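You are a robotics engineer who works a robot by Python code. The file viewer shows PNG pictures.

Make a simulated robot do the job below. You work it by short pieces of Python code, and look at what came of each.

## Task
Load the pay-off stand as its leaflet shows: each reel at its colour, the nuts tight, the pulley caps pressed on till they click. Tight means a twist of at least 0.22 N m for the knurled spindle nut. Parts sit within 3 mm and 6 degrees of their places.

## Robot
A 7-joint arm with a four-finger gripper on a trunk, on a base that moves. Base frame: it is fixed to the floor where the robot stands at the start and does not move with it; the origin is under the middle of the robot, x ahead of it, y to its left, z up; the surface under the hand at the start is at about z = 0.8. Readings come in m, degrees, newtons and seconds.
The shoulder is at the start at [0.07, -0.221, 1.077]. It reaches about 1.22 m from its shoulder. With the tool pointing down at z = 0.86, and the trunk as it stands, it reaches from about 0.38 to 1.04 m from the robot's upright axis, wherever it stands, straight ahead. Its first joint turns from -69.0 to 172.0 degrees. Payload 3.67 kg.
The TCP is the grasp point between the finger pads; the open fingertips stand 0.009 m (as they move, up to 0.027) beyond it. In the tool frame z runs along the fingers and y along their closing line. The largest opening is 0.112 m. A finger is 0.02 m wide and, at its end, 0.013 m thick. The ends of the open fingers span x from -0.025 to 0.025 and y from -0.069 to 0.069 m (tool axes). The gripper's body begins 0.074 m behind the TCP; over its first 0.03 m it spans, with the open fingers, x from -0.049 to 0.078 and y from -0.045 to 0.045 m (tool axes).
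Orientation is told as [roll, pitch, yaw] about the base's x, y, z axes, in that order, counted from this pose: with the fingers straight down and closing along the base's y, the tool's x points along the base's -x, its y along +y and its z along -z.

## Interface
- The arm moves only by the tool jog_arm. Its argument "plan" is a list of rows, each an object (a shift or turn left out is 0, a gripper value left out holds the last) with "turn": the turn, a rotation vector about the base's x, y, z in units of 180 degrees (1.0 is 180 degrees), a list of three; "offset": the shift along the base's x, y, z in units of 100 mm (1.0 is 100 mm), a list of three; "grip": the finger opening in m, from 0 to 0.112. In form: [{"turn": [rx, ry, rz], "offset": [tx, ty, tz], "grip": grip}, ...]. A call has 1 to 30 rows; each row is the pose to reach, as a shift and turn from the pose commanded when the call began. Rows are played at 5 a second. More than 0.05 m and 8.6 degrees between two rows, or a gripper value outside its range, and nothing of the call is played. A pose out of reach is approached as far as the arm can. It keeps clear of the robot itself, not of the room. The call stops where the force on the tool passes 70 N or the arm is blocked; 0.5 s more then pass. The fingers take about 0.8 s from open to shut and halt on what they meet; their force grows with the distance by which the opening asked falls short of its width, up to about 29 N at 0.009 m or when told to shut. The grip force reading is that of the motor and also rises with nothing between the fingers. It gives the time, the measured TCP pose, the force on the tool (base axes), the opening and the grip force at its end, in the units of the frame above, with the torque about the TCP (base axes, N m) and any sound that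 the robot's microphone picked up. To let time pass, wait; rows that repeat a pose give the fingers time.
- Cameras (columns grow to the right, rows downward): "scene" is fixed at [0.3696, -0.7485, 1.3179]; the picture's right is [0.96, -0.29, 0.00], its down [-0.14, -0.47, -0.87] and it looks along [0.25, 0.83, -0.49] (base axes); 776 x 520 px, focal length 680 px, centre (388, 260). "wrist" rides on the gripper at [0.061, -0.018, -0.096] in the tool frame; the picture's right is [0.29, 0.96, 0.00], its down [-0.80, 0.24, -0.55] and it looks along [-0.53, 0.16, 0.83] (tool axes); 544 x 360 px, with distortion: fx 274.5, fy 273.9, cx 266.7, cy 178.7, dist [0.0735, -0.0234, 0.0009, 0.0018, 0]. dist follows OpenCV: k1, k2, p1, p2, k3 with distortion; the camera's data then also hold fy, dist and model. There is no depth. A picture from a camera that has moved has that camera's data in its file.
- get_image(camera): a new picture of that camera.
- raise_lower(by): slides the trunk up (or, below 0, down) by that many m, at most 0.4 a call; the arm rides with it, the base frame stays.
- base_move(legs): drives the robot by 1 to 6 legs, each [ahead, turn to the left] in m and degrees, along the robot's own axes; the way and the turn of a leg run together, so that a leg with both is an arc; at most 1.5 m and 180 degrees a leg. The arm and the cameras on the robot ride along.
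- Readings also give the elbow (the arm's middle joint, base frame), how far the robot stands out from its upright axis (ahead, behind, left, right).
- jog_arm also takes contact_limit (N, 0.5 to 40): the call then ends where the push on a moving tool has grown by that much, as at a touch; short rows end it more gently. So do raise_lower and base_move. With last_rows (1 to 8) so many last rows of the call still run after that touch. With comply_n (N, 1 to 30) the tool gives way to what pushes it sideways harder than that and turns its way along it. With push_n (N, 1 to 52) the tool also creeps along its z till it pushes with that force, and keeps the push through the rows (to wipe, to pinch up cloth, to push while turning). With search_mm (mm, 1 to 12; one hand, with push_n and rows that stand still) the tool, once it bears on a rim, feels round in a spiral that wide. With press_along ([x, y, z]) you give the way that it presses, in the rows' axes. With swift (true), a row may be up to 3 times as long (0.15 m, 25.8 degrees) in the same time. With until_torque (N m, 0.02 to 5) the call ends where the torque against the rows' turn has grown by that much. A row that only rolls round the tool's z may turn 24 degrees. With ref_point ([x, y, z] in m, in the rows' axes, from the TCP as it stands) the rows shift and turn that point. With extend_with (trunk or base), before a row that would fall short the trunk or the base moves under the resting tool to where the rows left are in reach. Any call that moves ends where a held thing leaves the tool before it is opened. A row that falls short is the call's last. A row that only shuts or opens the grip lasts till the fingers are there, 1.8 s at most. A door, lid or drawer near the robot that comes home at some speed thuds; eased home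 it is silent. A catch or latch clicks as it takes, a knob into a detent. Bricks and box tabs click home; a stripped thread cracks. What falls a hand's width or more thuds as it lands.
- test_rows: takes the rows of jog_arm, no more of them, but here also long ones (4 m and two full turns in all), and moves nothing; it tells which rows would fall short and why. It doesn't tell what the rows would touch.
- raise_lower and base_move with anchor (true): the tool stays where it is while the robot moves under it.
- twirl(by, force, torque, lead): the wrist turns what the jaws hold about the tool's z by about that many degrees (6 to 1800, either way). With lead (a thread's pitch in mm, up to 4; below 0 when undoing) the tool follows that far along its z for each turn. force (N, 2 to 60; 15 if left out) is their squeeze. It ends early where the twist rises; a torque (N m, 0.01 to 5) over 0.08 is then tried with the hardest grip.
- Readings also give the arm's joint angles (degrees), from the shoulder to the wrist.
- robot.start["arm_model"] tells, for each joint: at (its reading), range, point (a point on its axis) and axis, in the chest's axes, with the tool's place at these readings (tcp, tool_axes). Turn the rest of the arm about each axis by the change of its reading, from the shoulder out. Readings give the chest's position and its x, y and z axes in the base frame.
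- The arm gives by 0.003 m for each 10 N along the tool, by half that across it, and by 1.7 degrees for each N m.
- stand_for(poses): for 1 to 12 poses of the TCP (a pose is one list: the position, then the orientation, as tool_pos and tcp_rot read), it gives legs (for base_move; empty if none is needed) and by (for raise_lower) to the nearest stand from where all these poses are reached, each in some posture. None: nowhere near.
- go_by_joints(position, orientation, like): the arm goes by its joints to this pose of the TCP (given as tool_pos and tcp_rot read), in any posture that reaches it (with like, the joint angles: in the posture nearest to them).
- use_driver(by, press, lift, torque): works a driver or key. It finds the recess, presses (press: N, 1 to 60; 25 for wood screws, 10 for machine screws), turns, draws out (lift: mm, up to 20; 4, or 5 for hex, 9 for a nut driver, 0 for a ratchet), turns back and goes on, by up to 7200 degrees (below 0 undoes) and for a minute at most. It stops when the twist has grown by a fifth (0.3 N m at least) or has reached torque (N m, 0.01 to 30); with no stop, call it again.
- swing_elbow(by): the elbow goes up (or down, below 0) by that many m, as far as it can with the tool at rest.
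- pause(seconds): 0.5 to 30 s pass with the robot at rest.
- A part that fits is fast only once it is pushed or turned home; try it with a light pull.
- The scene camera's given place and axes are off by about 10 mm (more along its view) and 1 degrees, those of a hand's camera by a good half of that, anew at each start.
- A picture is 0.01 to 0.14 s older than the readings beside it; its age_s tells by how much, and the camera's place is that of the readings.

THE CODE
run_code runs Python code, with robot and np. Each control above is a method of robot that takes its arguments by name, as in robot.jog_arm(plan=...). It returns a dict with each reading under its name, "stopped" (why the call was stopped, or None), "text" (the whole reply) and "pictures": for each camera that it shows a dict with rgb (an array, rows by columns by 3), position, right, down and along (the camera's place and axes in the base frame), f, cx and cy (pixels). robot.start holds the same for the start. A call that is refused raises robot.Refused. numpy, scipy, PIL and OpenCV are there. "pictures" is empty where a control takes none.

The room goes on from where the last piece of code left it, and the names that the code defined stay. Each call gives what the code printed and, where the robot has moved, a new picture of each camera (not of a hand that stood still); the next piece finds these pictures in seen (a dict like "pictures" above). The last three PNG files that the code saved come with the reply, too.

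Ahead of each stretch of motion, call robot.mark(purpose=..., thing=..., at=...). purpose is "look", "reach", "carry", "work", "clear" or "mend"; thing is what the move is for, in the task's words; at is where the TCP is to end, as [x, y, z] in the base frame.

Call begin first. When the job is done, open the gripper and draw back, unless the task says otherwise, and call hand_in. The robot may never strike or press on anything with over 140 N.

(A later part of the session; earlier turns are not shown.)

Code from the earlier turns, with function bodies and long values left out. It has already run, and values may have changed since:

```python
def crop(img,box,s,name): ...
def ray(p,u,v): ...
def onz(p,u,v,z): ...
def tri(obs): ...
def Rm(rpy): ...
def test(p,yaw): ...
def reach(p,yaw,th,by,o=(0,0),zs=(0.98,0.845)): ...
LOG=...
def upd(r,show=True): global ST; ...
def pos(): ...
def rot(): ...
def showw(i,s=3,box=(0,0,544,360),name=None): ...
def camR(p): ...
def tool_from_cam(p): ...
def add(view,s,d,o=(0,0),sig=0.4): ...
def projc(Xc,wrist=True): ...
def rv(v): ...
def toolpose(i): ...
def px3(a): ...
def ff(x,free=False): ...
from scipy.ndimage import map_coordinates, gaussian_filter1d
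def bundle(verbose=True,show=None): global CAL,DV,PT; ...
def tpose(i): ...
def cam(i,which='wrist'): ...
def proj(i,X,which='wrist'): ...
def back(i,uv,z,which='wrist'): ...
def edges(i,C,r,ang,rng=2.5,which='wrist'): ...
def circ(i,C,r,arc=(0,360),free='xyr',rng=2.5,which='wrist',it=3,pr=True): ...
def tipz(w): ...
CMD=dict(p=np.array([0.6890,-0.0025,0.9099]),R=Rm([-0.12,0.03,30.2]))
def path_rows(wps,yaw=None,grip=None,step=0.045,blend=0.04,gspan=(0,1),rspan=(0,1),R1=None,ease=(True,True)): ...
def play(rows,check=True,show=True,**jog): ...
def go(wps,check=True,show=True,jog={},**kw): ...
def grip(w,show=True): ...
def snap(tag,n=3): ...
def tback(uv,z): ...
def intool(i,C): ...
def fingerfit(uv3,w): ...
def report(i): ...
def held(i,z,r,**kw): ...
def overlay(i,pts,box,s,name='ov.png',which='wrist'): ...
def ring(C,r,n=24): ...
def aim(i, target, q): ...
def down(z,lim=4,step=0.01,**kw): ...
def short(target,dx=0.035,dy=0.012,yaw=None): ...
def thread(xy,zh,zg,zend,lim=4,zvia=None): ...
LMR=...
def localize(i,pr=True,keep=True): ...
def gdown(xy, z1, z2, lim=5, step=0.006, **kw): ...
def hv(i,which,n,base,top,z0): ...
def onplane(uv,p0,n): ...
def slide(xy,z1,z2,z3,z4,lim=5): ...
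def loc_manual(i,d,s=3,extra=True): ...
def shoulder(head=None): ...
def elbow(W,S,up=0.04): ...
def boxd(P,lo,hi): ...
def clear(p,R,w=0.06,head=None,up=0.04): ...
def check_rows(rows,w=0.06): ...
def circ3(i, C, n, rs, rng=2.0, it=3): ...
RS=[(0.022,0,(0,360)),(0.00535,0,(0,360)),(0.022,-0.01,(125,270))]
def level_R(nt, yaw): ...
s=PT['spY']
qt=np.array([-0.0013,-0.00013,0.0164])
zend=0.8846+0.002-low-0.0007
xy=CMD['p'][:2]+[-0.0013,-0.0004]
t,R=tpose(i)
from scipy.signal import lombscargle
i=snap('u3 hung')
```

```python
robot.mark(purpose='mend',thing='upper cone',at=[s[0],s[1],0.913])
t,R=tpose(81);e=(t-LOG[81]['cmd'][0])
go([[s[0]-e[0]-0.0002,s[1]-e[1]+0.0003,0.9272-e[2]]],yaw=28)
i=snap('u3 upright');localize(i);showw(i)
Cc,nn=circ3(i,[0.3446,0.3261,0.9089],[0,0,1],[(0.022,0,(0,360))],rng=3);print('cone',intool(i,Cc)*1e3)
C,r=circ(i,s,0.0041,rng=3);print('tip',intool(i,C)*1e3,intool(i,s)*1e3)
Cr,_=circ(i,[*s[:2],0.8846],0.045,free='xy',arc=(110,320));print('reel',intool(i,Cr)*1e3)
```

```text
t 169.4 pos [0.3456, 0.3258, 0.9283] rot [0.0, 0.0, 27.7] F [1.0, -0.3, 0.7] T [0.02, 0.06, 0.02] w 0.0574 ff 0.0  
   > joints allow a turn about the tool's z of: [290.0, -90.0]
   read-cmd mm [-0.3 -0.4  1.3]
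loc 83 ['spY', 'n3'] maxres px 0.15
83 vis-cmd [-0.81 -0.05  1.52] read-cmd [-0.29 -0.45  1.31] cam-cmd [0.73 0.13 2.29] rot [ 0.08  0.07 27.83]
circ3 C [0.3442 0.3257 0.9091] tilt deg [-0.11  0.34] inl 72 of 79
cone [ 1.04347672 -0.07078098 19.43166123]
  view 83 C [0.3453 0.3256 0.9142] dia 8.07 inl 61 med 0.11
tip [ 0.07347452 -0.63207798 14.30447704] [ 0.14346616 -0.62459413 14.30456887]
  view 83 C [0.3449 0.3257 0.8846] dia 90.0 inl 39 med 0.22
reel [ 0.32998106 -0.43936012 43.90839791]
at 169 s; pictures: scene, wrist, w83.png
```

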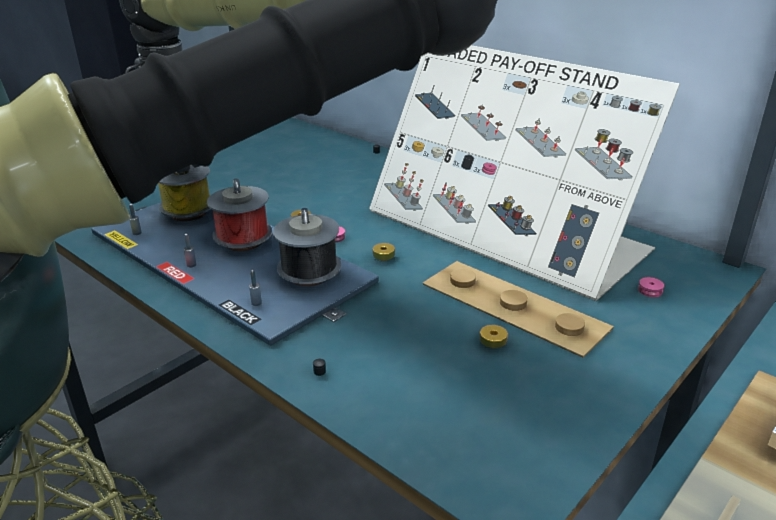

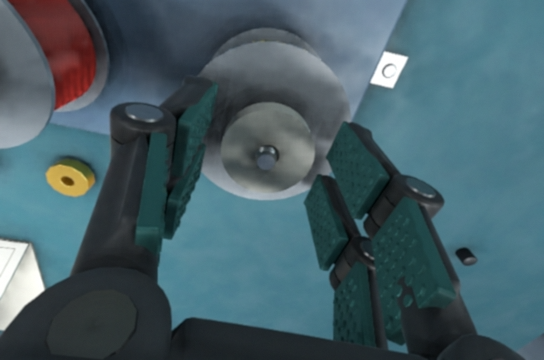

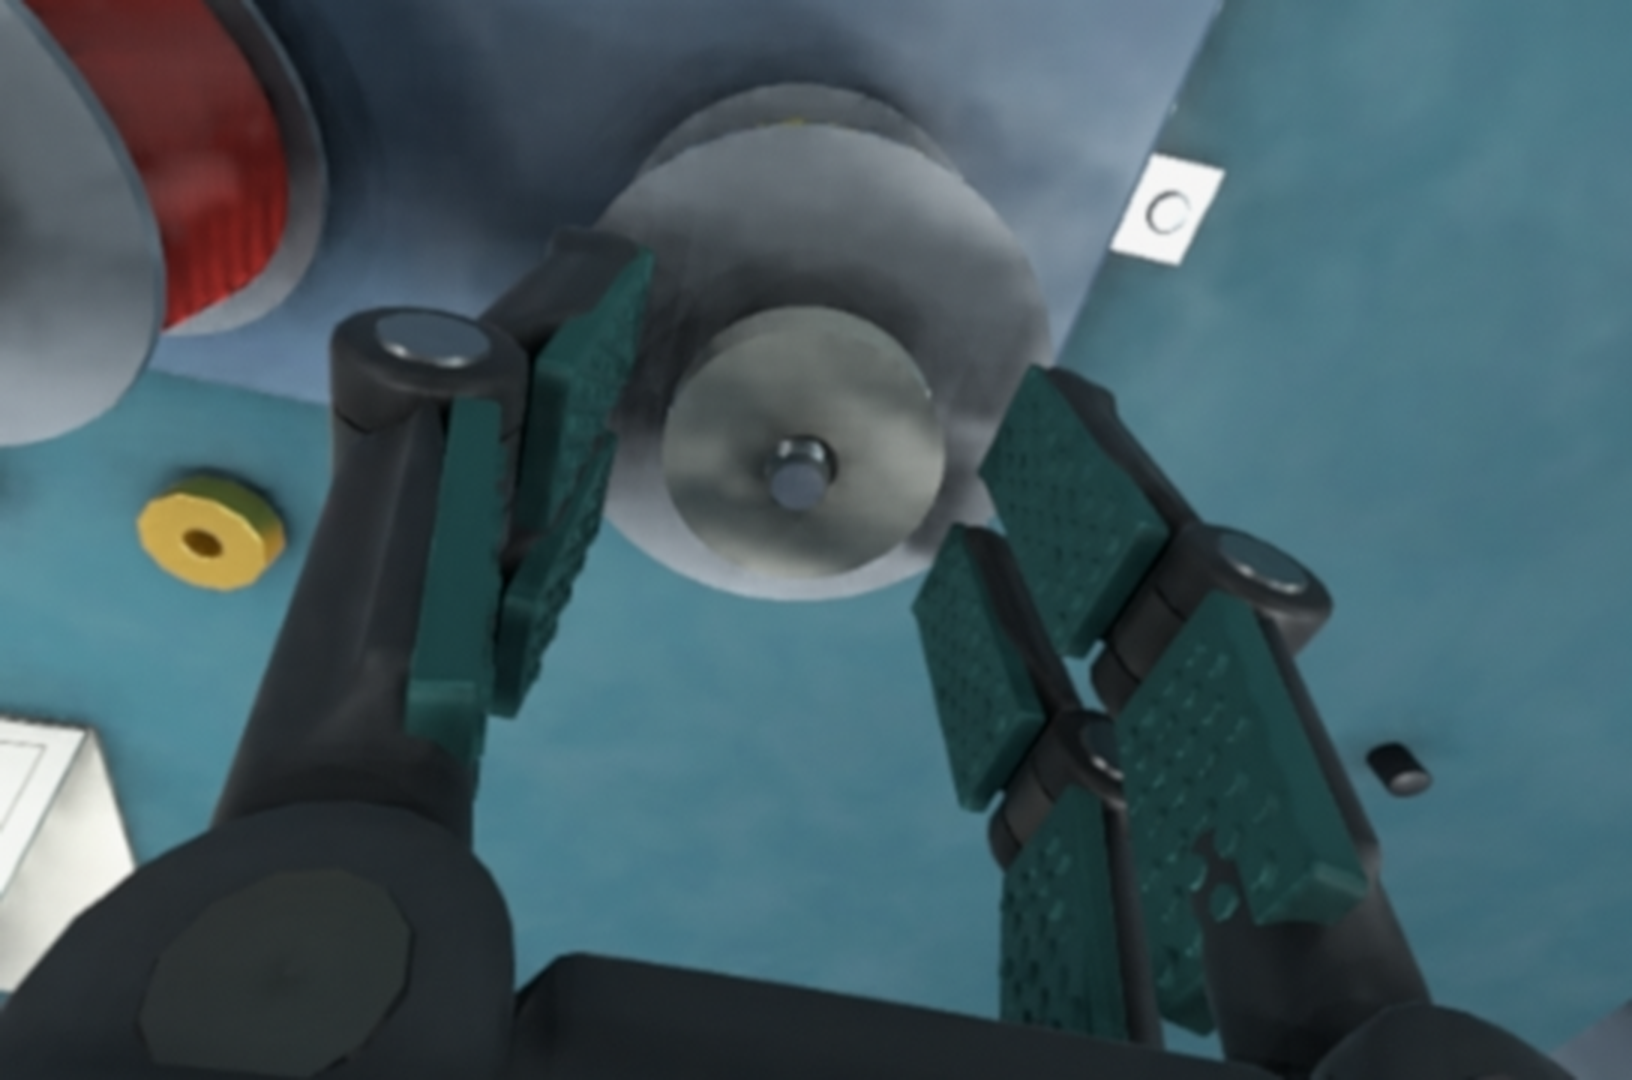

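```python
grip(0.03)
i=snap('u3 regrip');localize(i);q=held(i,0.0194,0.022)
Cr,_=circ(i,[*s[:2],0.8846],0.045,free='xy',arc=(110,320));C,r=circ(i,s,0.0041,rng=3);print(intool(i,Cr)*1e3,intool(i,C)*1e3)
xy=aim(i,(Cr+C)/2,q);print((xy-CMD['p'][:2])*1e3)
assert np.linalg.norm(xy-CMD['p'][:2])<0.002
r=gdown(xy,CMD['p'][2]+0.0005,0.908,9,step=0.004)
i=snap('u3 seated');showw(i);t,R=tpose(i);print('cone top',t+R@q)
```

```text
t 170.2 pos [0.3458, 0.3257, 0.928] rot [0.0, 0.0, 27.7] F [-0.3, 0.9, 0.6] T [-0.04, -0.02, 0.0] w 0.0414 ff 28.3  
   > mean force: [-0.17, 0.15, 0.06]
   > joints allow a turn about the tool's z of: [290.0, -90.0]
   read-cmd mm [-0.1 -0.5  1. ]
loc 84 ['spY', 'n3'] maxres px 0.15
84 vis-cmd [-0.7  -0.07  1.35] read-cmd [-0.09 -0.55  1.01] cam-cmd [0.95 0.04 2.1 ] rot [ 0.09  0.06 27.82]
held [ 1.33e+00 -1.00e-02  1.94e+01] dia 43.96
  view 84 C [0.3448 0.3258 0.8846] dia 90.0 inl 48 med 0.15
  view 84 C [0.3453 0.3256 0.9142] dia 8.02 inl 55 med 0.12
[ 0.49773782 -0.2079438  43.73425735] [ 0.17347731 -0.55860499 14.13003364]
[1.04126587 0.1380942 ]
t 172.2 pos [0.3468, 0.3256, 0.9141] rot [0.1, 0.0, 27.7] F [-0.8, 0.5, 0.7] T [0.02, 0.04, 0.03] w 0.0413 ff 28.1 STOP stopped in row 6: the force on the tool changed by as much as was asked; the commanded pose now lies on the row's line, as far along as the tool got
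   > joints allow a turn about the tool's z of: [290.0, -90.0]
   > stopped in row 6: the force on the tool changed by as much as was asked; the commanded pose now lies on the row's line, as far along as the tool got
cone top [0.34546014 0.32534888 0.8946485 ]
at 172 s; pictures: scene, wrist, w85.png
```

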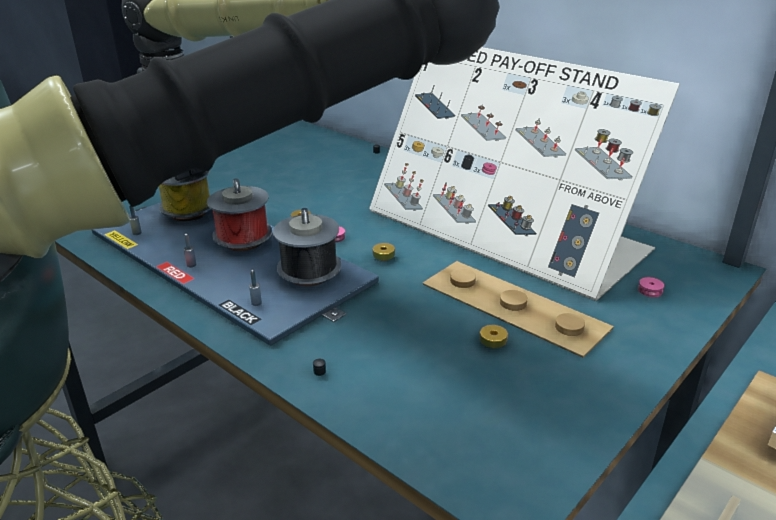

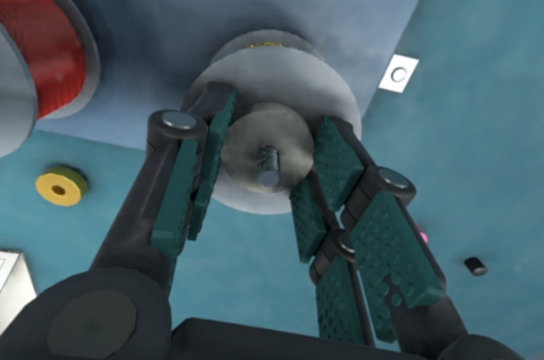

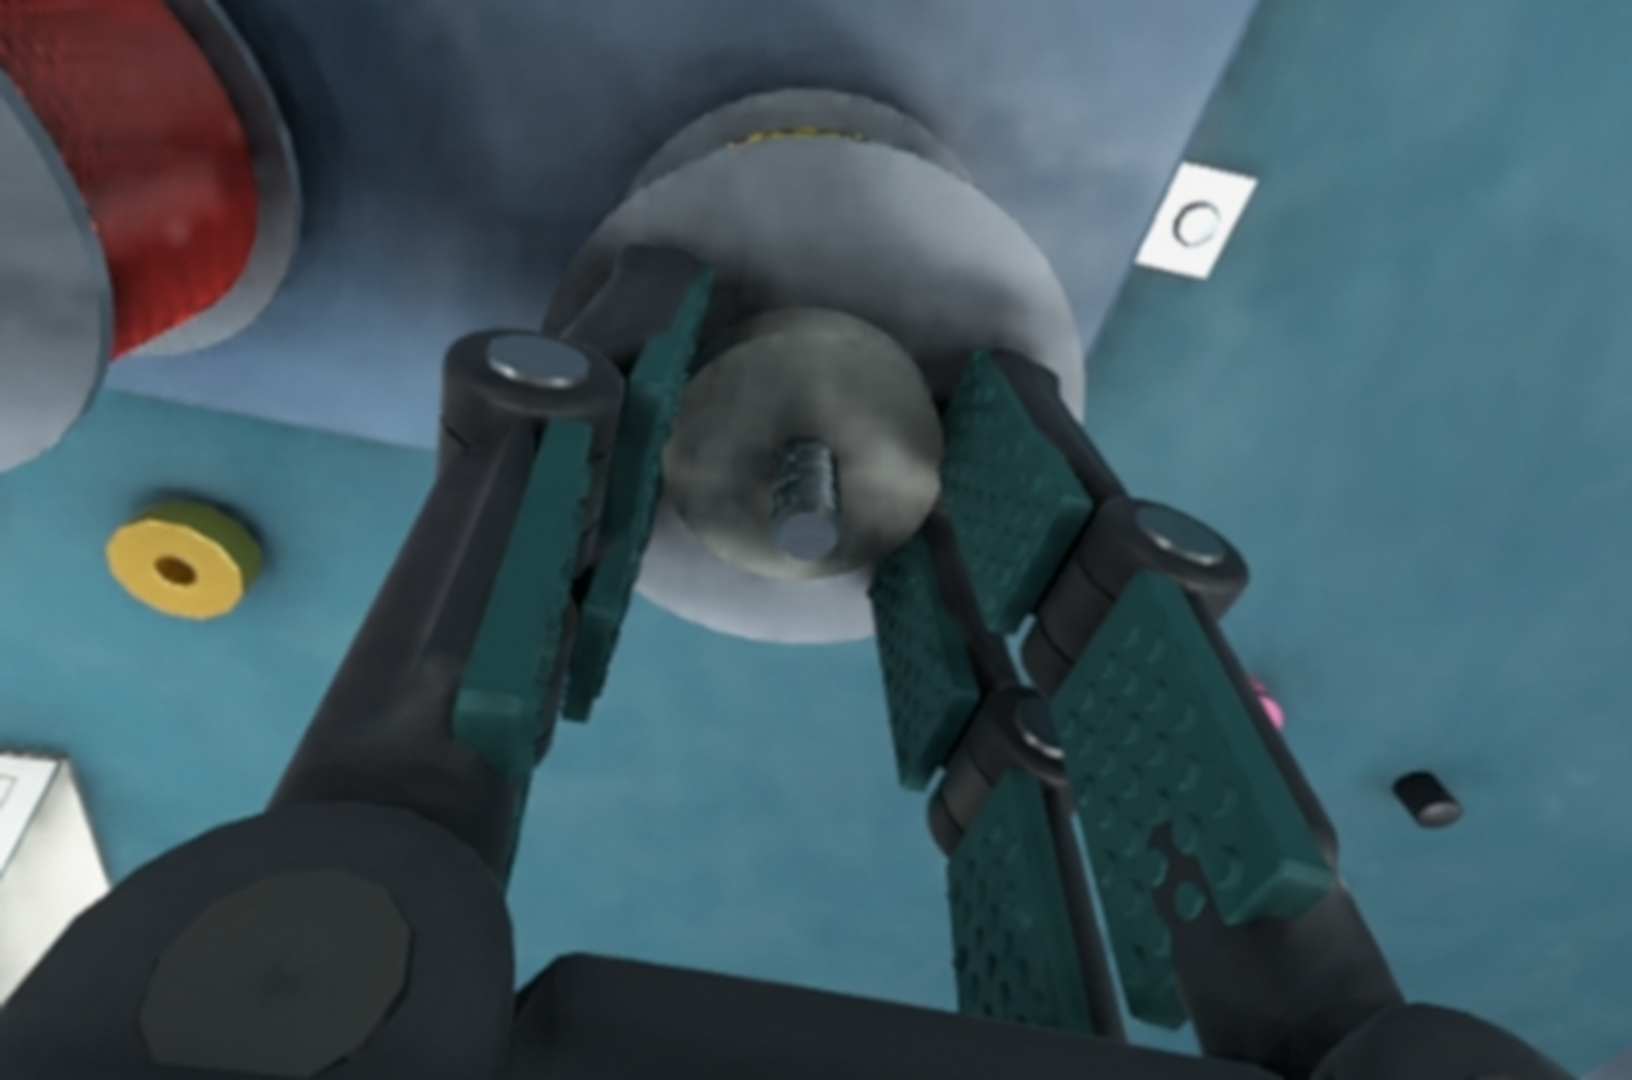

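```python
import inspect
robot.mark(purpose='clear',thing='upper cone',at=[0.3469,0.3264,0.965])
r=grip(0.056)
n3=PT['n3'];print(n3)
# path: up, over to n3 hover
tgt=[n3[0],n3[1],0.885]
rows=path_rows([[CMD['p'][0],CMD['p'][1],0.972],[n3[0],n3[1],0.972],tgt],yaw=30,grip=0.052,gspan=(0.4,1),rspan=(0.2,0.8),blend=0.03)
check_rows(rows,0.056)
for x in rows: print((CMD['p']+np.array(x['offset'])/10).round(3))
print([ (k,np.linalg.norm(n3[:2]-PT[k][:2]).round(3)) for k in ['spY','spR','spB','pk2']])
```

```text
t 172.7 pos [0.347, 0.3255, 0.9138] rot [0.1, 0.0, 27.7] F [0.0, -0.1, -0.6] T [0.0, 0.03, 0.01] w 0.0559 ff 0.1  
   > mean force: [0.05, -0.08, 0.07]
   > joints allow a turn about the tool's z of: [290.0, -90.0]
   read-cmd mm [ 0.1 -0.9 -0.6]
[0.52361588 0.25522014 0.81465039]
min clearance arm, grip, wall [0.203 0.098 0.3  ]
[0.347 0.326 0.932]
[0.353 0.324 0.963]
[0.392 0.308 0.972]
[0.433 0.292 0.972]
[0.473 0.275 0.972]
[0.513 0.259 0.967]
[0.524 0.255 0.927]
[0.524 0.255 0.898]
[0.524 0.255 0.885]
[('spY', np.float64(0.192)), ('spR', np.float64(0.117)), ('spB', np.float64(0.188)), ('pk2', np.float64(0.079))]
at 173 s; pictures: scene, wrist
```

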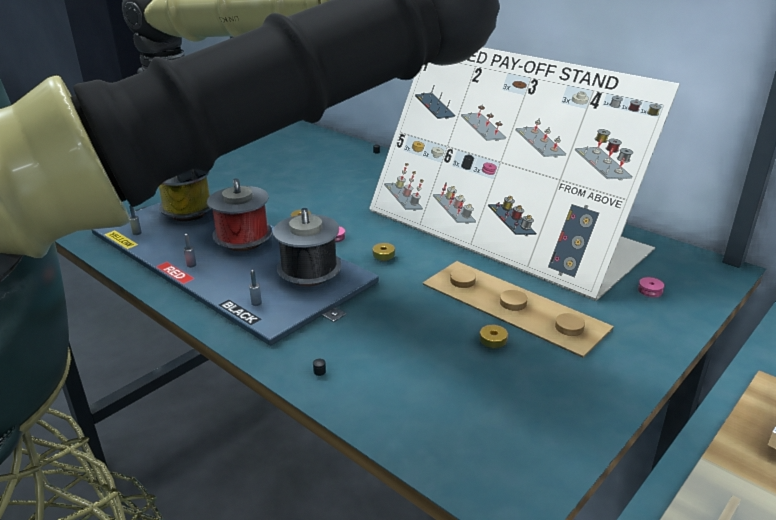

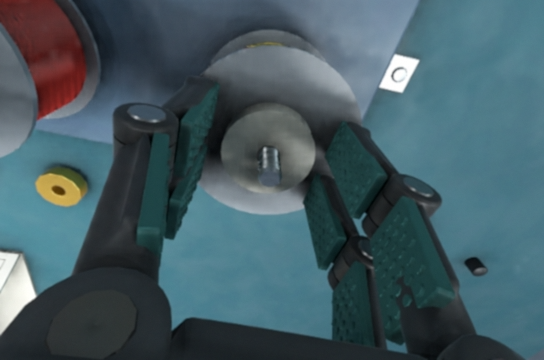

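```python
robot.mark(purpose='reach',thing='knurled spindle nut',at=[n3[0],n3[1],0.8295])
r=play(rows,False,True)
i=snap('n3 hover');localize(i)
C,rr=circ(i,PT['n3'],0.0163)
C2,rr2=circ(i,PT['n3'],0.00525)
print(intool(i,C2))
uv=proj(i,PT['n3'])[0];print(uv)
overlay(i,np.r_[ring(C,rr),ring(C2,rr2)],(int(uv[0])-70,int(uv[1])-60,int(uv[0])+70,int(uv[1])+60),6)
```

```text
t 175.0 pos [0.5226, 0.2541, 0.8835] rot [-0.1, -0.2, 29.7] F [0.1, 0.7, -0.5] T [0.02, -0.03, 0.0] w 0.0521 ff 0.1  
   > joints allow a turn about the tool's z of: [270.0, -70.0]
   read-cmd mm [-1.  -1.1 -1.5]
loc 86 ['n3', 'pk2'] maxres px 0.23
86 vis-cmd [-0.47 -0.52 -1.24] read-cmd [-1.02 -1.12 -1.5 ] cam-cmd [ 0.14 -0.24  0.27] rot [-0.09 -0.15 29.67]
  view 86 C [0.5236 0.2551 0.8147] dia 32.78 inl 62 med 0.2
  view 86 C [0.5234 0.2552 0.8147] dia 10.56 inl 70 med 0.1
[-0.00033781  0.00042803  0.06911348]
[266.61431218 118.60143362]
at 175 s; pictures: scene, wrist, ov.png
```

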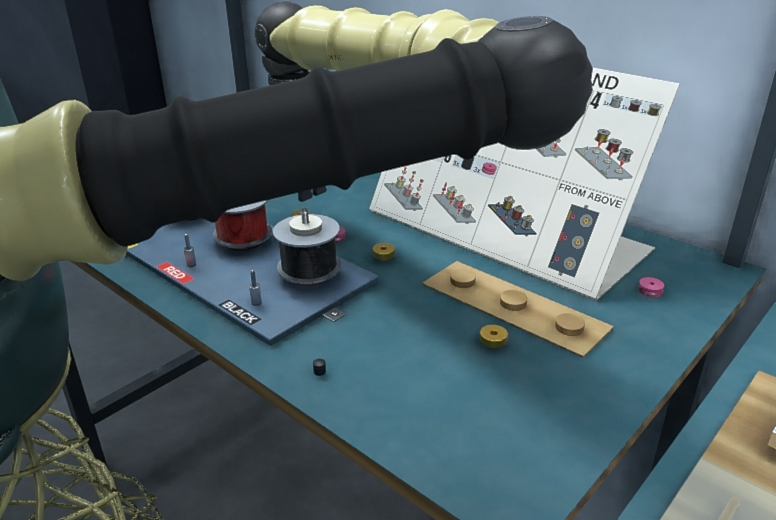

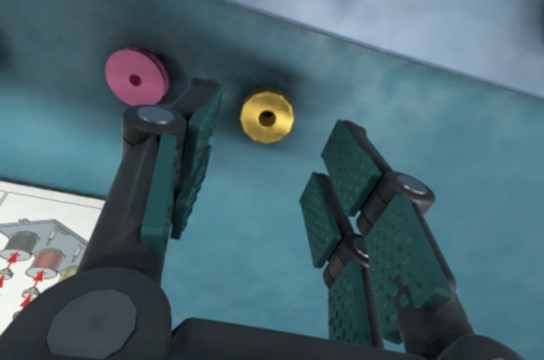

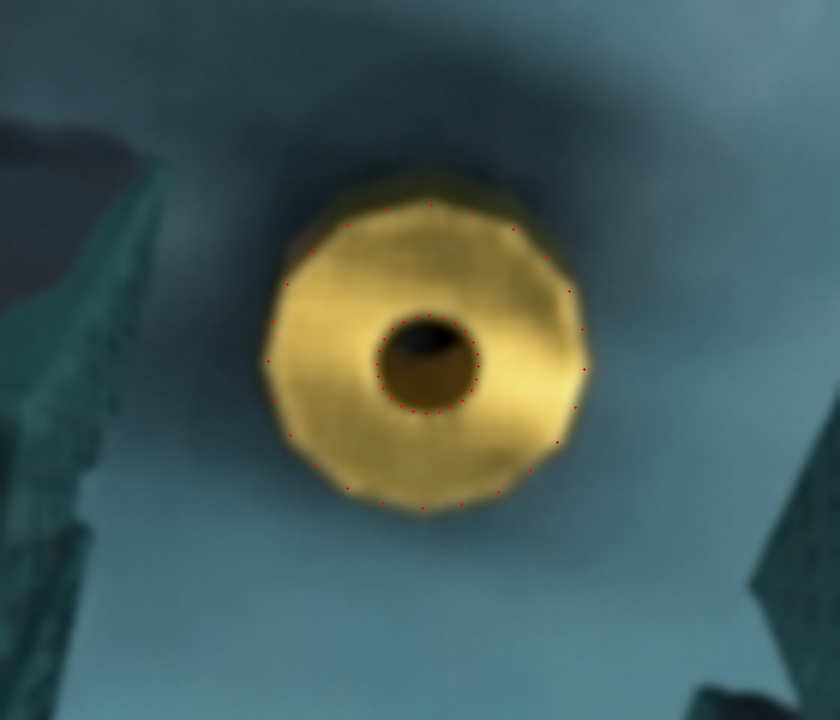

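```python
PT['n3'][:2]=(C[:2]+C2[:2])/2
xy=aim(i,PT['n3'],np.zeros(3));print(xy)
r=go([[xy[0],xy[1],0.86],[xy[0],xy[1],0.8305]],step=0.025,blend=0.01)
r=grip(0.0)
LMR.pop('n3')
i=snap('n3 held')
t,R=tpose(i);print(t)
zt=t[2]-PT['n3'][2];print(zt)
q=held(i,zt,0.00525);q2=held(i,zt,0.0164,arc=(0,360))
uv=proj(i,t+R@q)[0]
overlay(i,np.r_[ring(t+R@q,0.00525),ring(t+R@q2,0.0164)],(int(uv[0])-90,int(uv[1])-70,int(uv[0])+90,int(uv[1])+70),5)
```

```text
[0.52397013 0.25570282]
t 176.3 pos [0.5218, 0.2551, 0.829] rot [0.0, 0.0, 30.1] F [0.5, 1.3, -0.1] T [0.03, 0.0, -0.01] w 0.0521 ff 0.0  
   > joints allow a turn about the tool's z of: [270.0, -70.0]
   read-cmd mm [-2.2 -0.6 -1.5]
t 177.1 pos [0.5226, 0.2552, 0.8296] rot [0.1, 0.0, 30.1] F [-0.9, 1.3, 0.8] T [0.05, 0.01, -0.01] w 0.0323 ff 28.8  
   > mean force: [0.0, -0.2, 0.17]
   > joints allow a turn about the tool's z of: [270.0, -70.0]
   read-cmd mm [-1.4 -0.5 -0.9]
[0.52295544 0.25520107 0.82998992]
0.01533953519468545
held [ 0.28 -0.28 15.34] dia 11.02
held [-0.21 -0.28 15.34] dia 33.23
at 177 s; pictures: scene, wrist, ov.png
```

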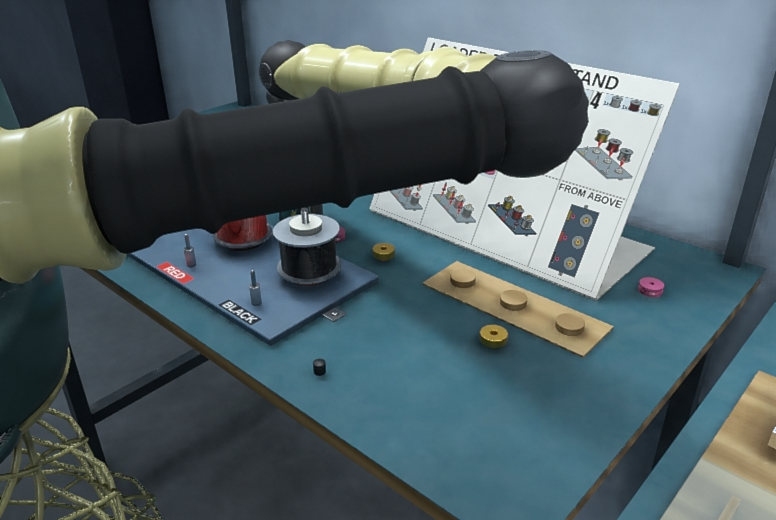

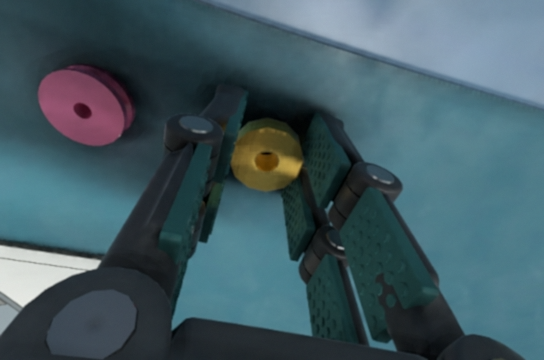

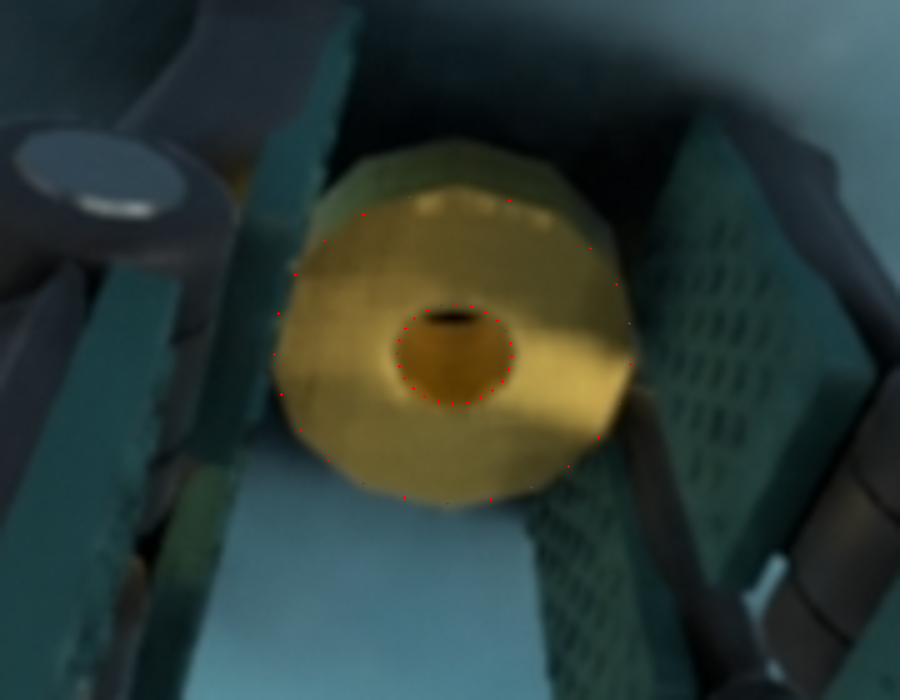

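```python
qn=(q+q2)/2;print(qn)
sp=PT['spY']
robot.mark(purpose='carry',thing='knurled spindle nut',at=[sp[0],sp[1],0.946])
s=short(sp,0.03,0.008)
p=CMD['p']
rows=path_rows([[p[0],p[1],0.975],[s[0],s[1],0.975],[s[0],s[1],0.962]],yaw=30,blend=0.04)
for x in rows: print((CMD['p']+np.array(x['offset'])/10).round(3))
check_rows(rows,0.035)
r=play(rows,False,True)
i=snap('n3 short');localize(i)
q=held(i,zt,0.00535);q2=held(i,zt,0.0165)
C,rr=circ(i,sp,0.0041,rng=2)
uv=proj(i,sp)[0]
overlay(i,np.r_[ring(sp,0.0041)],(int(uv[0])-90,int(uv[1])-70,int(uv[0])+90,int(uv[1])+90),5)
```

```text
[ 3.57900803e-05 -2.80467959e-04  1.53389937e-02]
[0.524 0.256 0.848]
[0.524 0.256 0.88 ]
[0.524 0.256 0.923]
[0.516 0.26  0.964]
[0.48  0.279 0.975]
[0.441 0.299 0.975]
[0.403 0.319 0.975]
[0.378 0.332 0.974]
[0.375 0.334 0.962]
min clearance arm, grip, wall [0.185 0.086 0.299]
t 179.3 pos [0.3761, 0.3341, 0.9627] rot [0.0, 0.0, 30.1] F [0.4, 0.0, -1.0] T [0.02, -0.01, 0.01] w 0.0323 ff 28.6  
   > joints allow a turn about the tool's z of: [300.0, -90.0]
   read-cmd mm [0.9 0.4 0.7]
loc 88 ['pk3'] maxres px 0.15
88 vis-cmd [0.71 0.41 0.17] read-cmd [0.9  0.44 0.7 ] cam-cmd [1.4  0.87 0.18] rot [-3.000e-02  2.000e-02  3.018e+01]
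held [ 0.09 -0.3  15.34] dia 10.92
held [-0.25 -0.13 15.34] dia 32.79
  view 88 C [0.3456 0.326  0.9142] dia 7.91 inl 51 med 0.09
at 179 s; pictures: scene, wrist, ov.png
```

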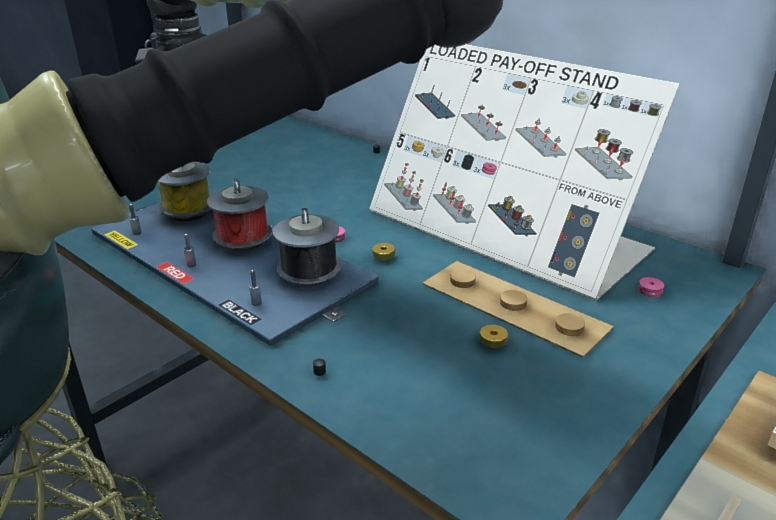

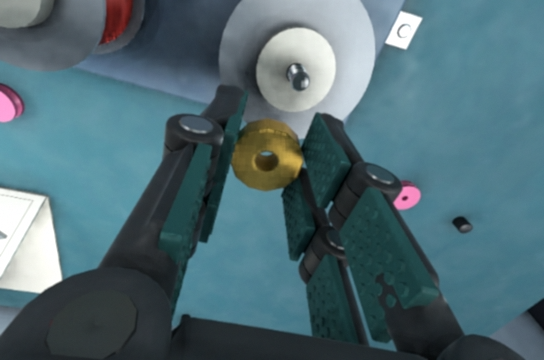

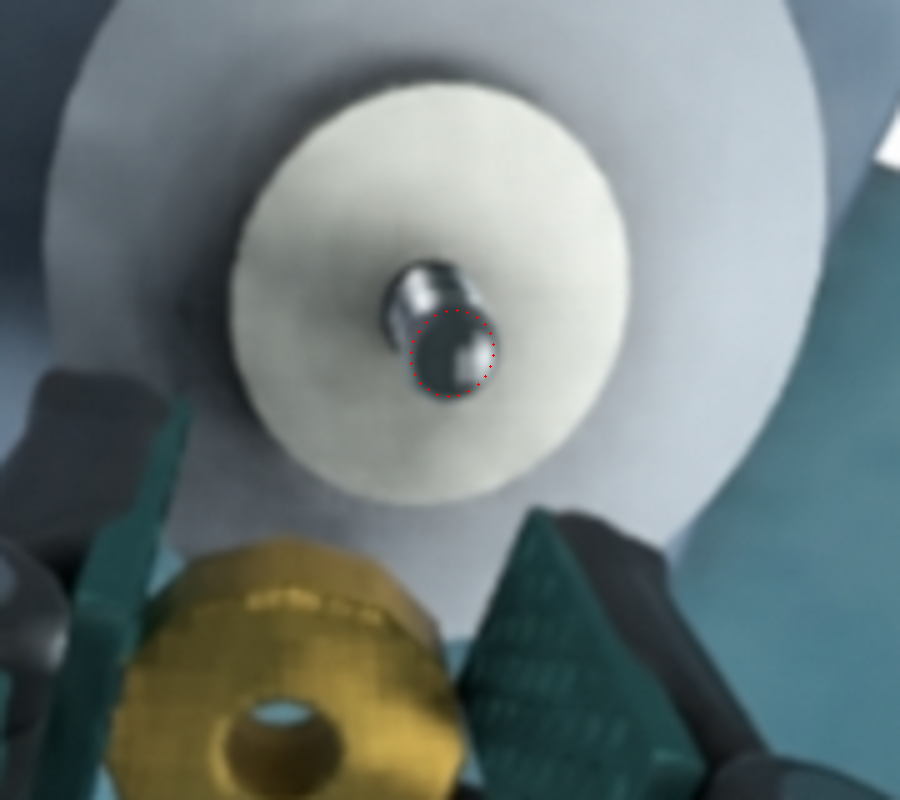

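```python
qn=np.array([-0.0000,-0.00025,0.01534])
tipv=C.copy()
Cc,rc=circ(i,np.r_[sp[:2],0.8948],0.0205)
Cr,rr_=circ(i,np.r_[sp[:2],0.8846],0.045,arc=(0,360))
print('tip-cone',((tipv-Cc)*1e3).round(2),'tip-reel',((tipv-Cr)*1e3).round(2))
dcone=(tipv-Cc)[:2];dreel=(tipv-Cr)[:2]
xy=aim(i,tipv,qn);print(xy)
r=go([[xy[0],xy[1],0.958],[xy[0],xy[1],0.953]],step=0.02,blend=0.01)
i=snap('n3 hover sp')
Cc2,_=circ(i,Cc,rc,free='xy',arc=(140,280))
Cr2,_=circ(i,Cr,rr_,free='xy',arc=(120,300))
t,R=tpose(i)
print('nut axis at',(t+R@[qn[0],qn[1],0.032]).round(4),'tip est',(Cc2[:2]+dcone).round(4),(Cr2[:2]+dreel).round(4))
uv=proj(i,sp)[0]
overlay(i,np.r_[ring(Cc2,rc),ring(Cr2,rr_)],(int(uv[0])-110,int(uv[1])-110,int(uv[0])+110,int(uv[1])+70),4)
```

```text
view 88 C [0.3461 0.3255 0.8948] dia 44.0 inl 72 med 0.07
  view 88 C [0.3455 0.3264 0.8846] dia 90.09 inl 32 med 0.12
tip-cone [-0.45  0.48 19.4 ] tip-reel [ 0.08 -0.37 29.6 ]
[0.34476329 0.32581636]
t 180.5 pos [0.3442, 0.3252, 0.9531] rot [0.0, 0.0, 30.1] F [0.1, -0.3, -1.1] T [0.01, 0.01, 0.02] w 0.0323 ff 28.6  
   > joints allow a turn about the tool's z of: [290.0, -90.0]
   read-cmd mm [-0.6 -0.6  0.1]
  view 89 C [0.3454 0.3256 0.8948] dia 44.0 inl 46 med 0.1
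  view 89 C [0.3449 0.326  0.8846] dia 90.09 inl 63 med 0.09
nut axis at [0.3441 0.3259 0.9214] tip est [0.345 0.326] [0.3449 0.3257]
at 180 s; pictures: scene, wrist, ov.png
```

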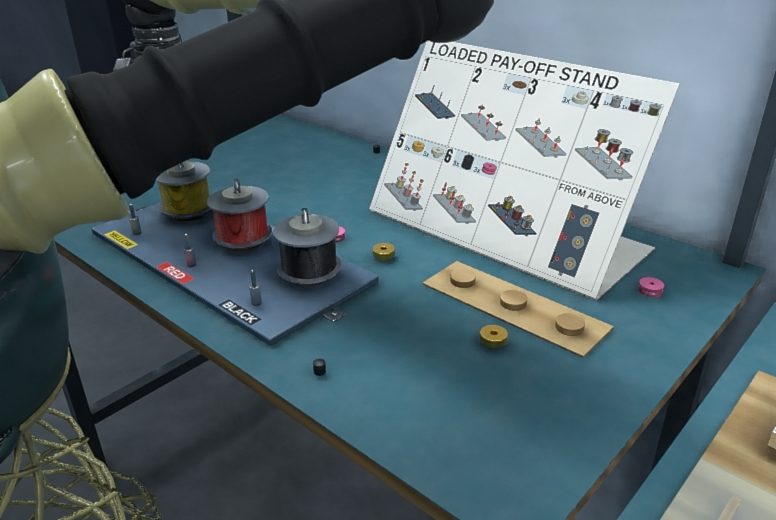

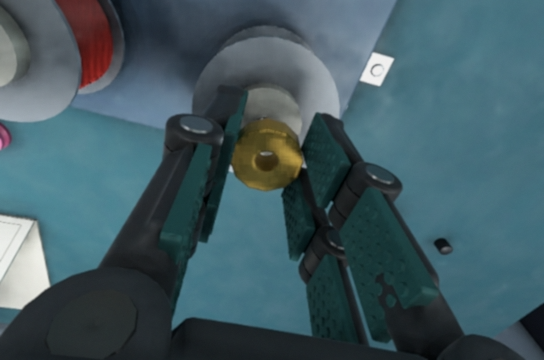

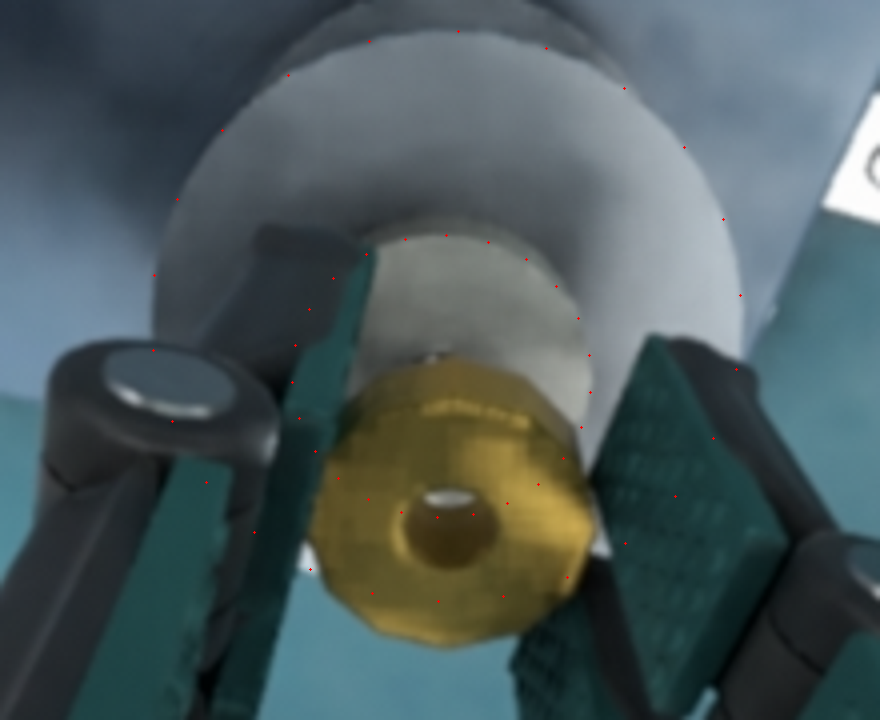

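```python
xy=CMD['p'][:2]+np.array([0.00085,0.0])
r=gdown(xy,0.950,0.938,lim=3,step=0.003)
i=snap('n3 on tip')
Cc2,_=circ(i,Cc,rc,free='xy',arc=(150,260))
Cr2,_=circ(i,Cr,rr_,free='xy',arc=(120,300))
t,R=tpose(i)
q=held(i,zt,0.00535)
print('nut axis at',(t+R@[qn[0],qn[1],0.0325]).round(4),'tip est',(Cc2[:2]+dcone).round(4),(Cr2[:2]+dreel).round(4),CMD['p'])
uv=proj(i,sp)[0]
overlay(i,np.r_[ring(Cc2,rc),ring(Cr2,rr_)],(int(uv[0])-110,int(uv[1])-110,int(uv[0])+110,int(uv[1])+70),4)
```

```text
t 182.1 pos [0.3442, 0.324, 0.9371] rot [0.0, 0.0, 30.1] F [0.2, -0.5, -0.5] T [0.01, 0.0, 0.0] w 0.0323 ff 28.8  
   > joints allow a turn about the tool's z of: [290.0, -90.0]
  view 90 C [0.3457 0.3248 0.8948] dia 44.0 inl 30 med 0.32
  view 90 C [0.3449 0.3254 0.8846] dia 90.09 inl 57 med 0.14
held [-0.24 -0.25 15.34] dia 10.39
nut axis at [0.3449 0.325  0.9054] tip est [0.3452 0.3252] [0.345 0.325] [0.34561329 0.32581636 0.938     ]
at 182 s; pictures: scene, wrist, ov.png
```

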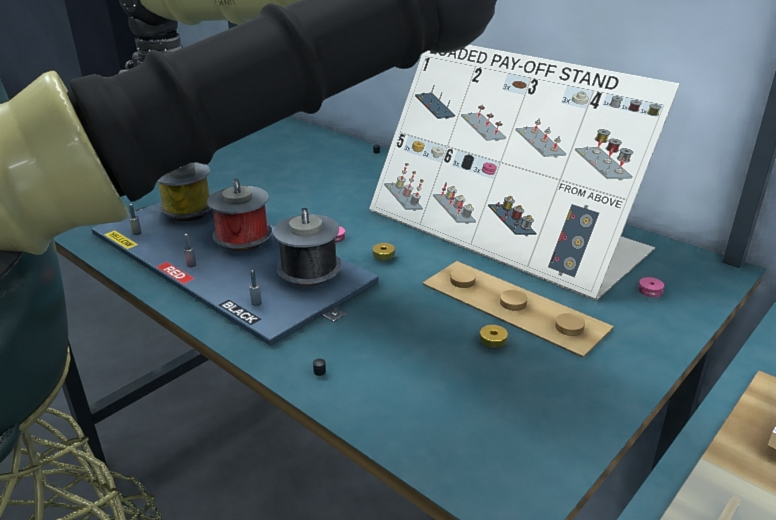

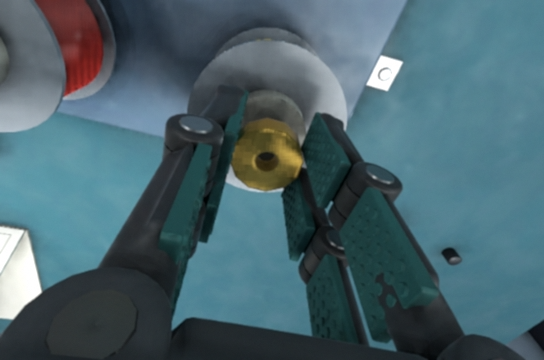

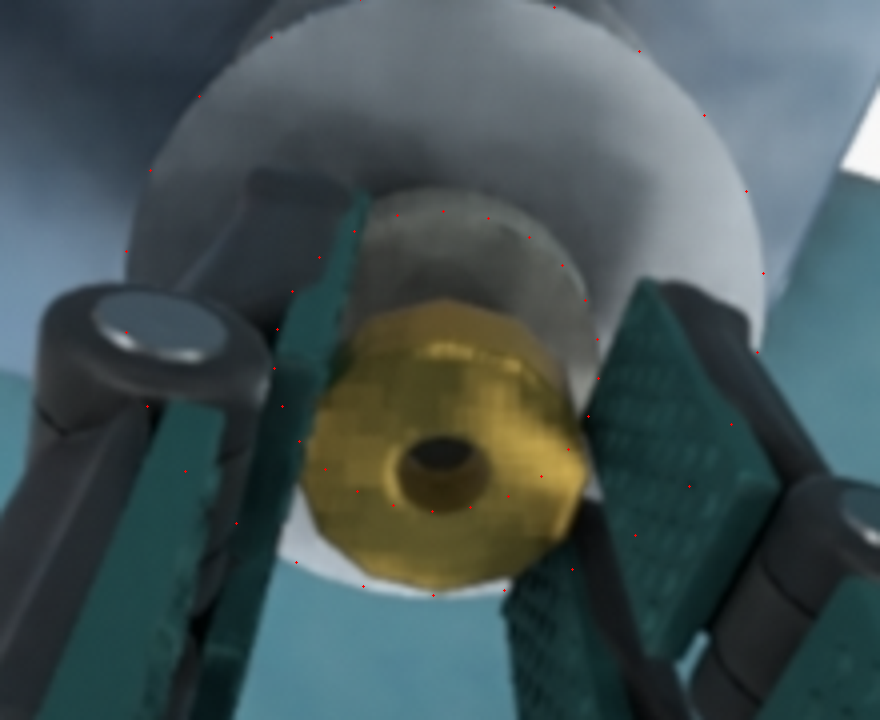

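```python
r=gdown(CMD['p'][:2].copy(),0.936,0.922,lim=3,step=0.002)
i=snap('n3 on thread')
t,R=tpose(i)
q=held(i,zt,0.00535)
print(t,CMD['p'])
uv=proj(i,sp)[0]
crop(LOG[i]['wrist']['rgb'] if 'wrist' in LOG[i] else seen['wrist']['rgb'],(int(uv[0])-110,int(uv[1])-110,int(uv[0])+110,int(uv[1])+70),4,'c.png')
```

```text
t 183.5 pos [0.3444, 0.3263, 0.932] rot [0.0, 0.1, 30.1] F [-1.9, -1.0, -0.4] T [0.0, 0.14, -0.02] w 0.0323 ff 29.6 STOP stopped in row 4: the force on the tool changed by as much as was asked; the commanded pose now lies on the row's line, as far along as the tool got
   > joints allow a turn about the tool's z of: [290.0, -90.0]
   > stopped in row 4: the force on the tool changed by as much as was asked; the commanded pose now lies on the row's line, as far along as the tool got
held [-0.03 -0.28 15.34] dia 10.68
[0.34468075 0.32559938 0.93270631] [0.34561329 0.32581636 0.93262   ]
at 183 s; pictures: scene, wrist, c.png
```

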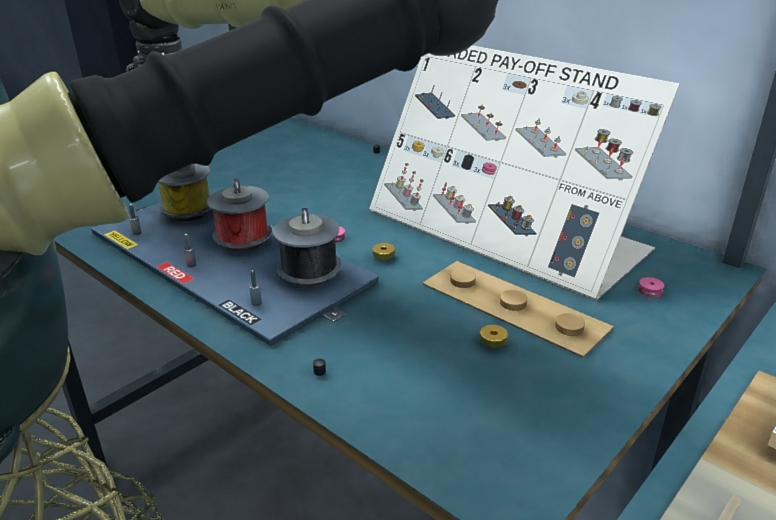

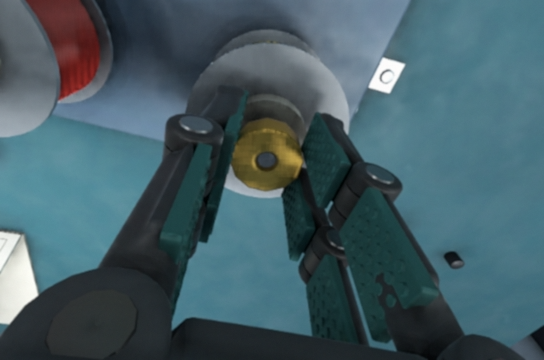

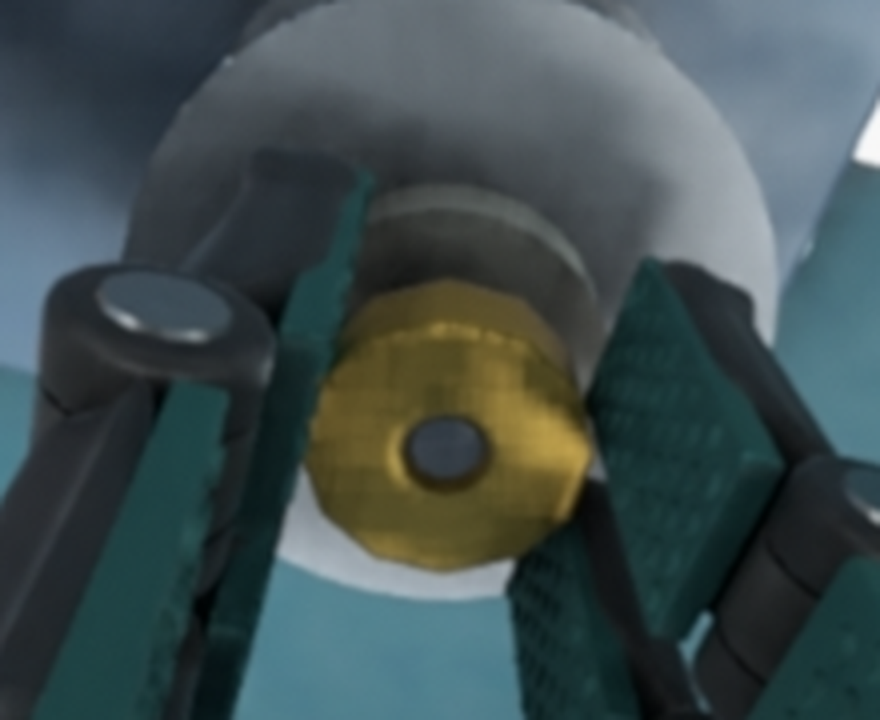

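```python
r=upd(robot.pause(seconds=1.0))
print(r['text'])
t,R=tpose(i)
Ct,rt=circ(i,np.r_[t[:2],0.9142],0.0041,rng=2)
print(intool(i,Ct))
Ct,rt=circ(i,np.r_[t[:2],0.9142],0.0041,rng=2,free='xyz');print(intool(i,Ct))
```

```text
t 184.5 pos [0.3444, 0.3263, 0.932] rot [0.0, 0.1, 30.1] F [-2.5, 0.1, -0.3] T [0.01, 0.11, 0.01] w 0.0323 ff 28.7  
   > mean force: [-2.24, -0.77, -0.36]
time: 184.5
tool_pos: [0.3444, 0.3263, 0.932]
tcp_rot: [0.0, 0.1, 30.1]
force: [-2.5, 0.1, -0.3]
mean force: [-2.24, -0.77, -0.36]
torque: [0.01, 0.11, 0.01]
gripper_width: 0.0323
finger_force: 28.7
joint angles: [103.4, 12.3, 88.5, 122.8, 101.9, 84.1, -77.6]
elbow: [0.6428, -0.0529, 1.1928]
trunk travel left (down, up): [-0.524, 0.316]
robot x, y, heading: [-0.0009, 0.0001, 22.9]
stands out: [0.658, 0.28, 0.3, 0.373]
chest position: [0.0005, 0.0009, 1.0757]
chest axes: [[0.9219, 0.3875, 0.0], [-0.3875, 0.9219, 0.0002], [0.0001, -0.0001, 1.0]]
  view 91 C [0.3454 0.3257 0.9142] dia 8.72 inl 34 med 0.21
[-0.00069908 -0.0002454   0.01850469]
  view 91 C [0.3419 0.3221 0.9229] dia 8.2 inl 29 med 0.41
[ 0.00410372 -0.00166786  0.00984023]
at 184 s; pictures: scene, wrist
```

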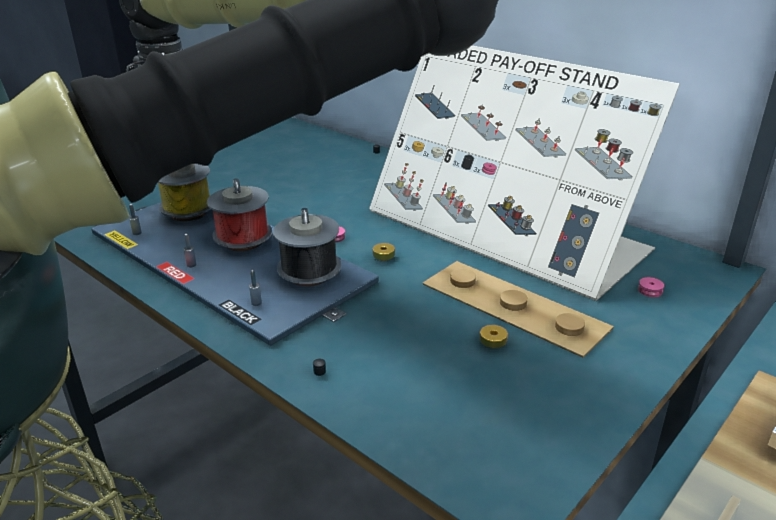

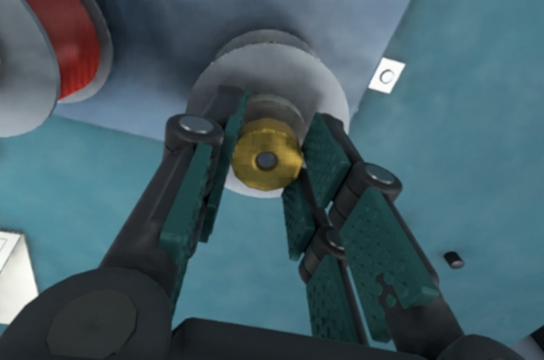

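```python
robot.mark(purpose='work',thing='knurled spindle nut',at=[sp[0],sp[1],0.925])
rows=[dict(offset=[-0.0035,-0.001,0],turn=[0,0,-a/180]) for a in [8,24,48,72,96,120,144,168,192,216,232,240]]
r=upd(robot.jog_arm(plan=rows,push_n=3,until_torque=0.2))
print(r['text'])
i=snap('n3 turn1')
t,R=tpose(i);print(t)
q=held(i,zt,0.00535)
```

```text
t 188.2 pos [0.3453, 0.3245, 0.9308] rot [0.1, 0.0, 149.8] F [0.3, -0.4, 1.0] T [0.01, -0.01, 0.03] w 0.0323 ff 28.1  
   > joints allow a turn about the tool's z of: [50.0, -330.0]
time: 188.2
tool_pos: [0.3453, 0.3245, 0.9308]
tcp_rot: [0.1, 0.0, 149.8]
force: [0.3, -0.4, 1.0]
torque: [0.01, -0.01, 0.03]
gripper_width: 0.0323
finger_force: 28.1
joint angles: [133.4, 4.8, 64.0, 122.8, 122.4, 53.6, 149.7]
elbow: [0.5126, -0.035, 1.4201]
joints allow a turn about the tool's z of: [50.0, -330.0]
trunk travel left (down, up): [-0.524, 0.316]
robot x, y, heading: [-0.0008, 0.0001, 22.9]
stands out: [0.549, 0.28, 0.3, 0.327]
chest position: [0.0004, 0.0011, 1.0756]
chest axes: [[0.9219, 0.3875, 0.0], [-0.3875, 0.9219, 0.0], [0.0, 0.0, 1.0]]
[0.34546774 0.32574202 0.93145326]
held [-0.41  0.17 15.34] dia 9.54
at 188 s; pictures: scene, wrist
```

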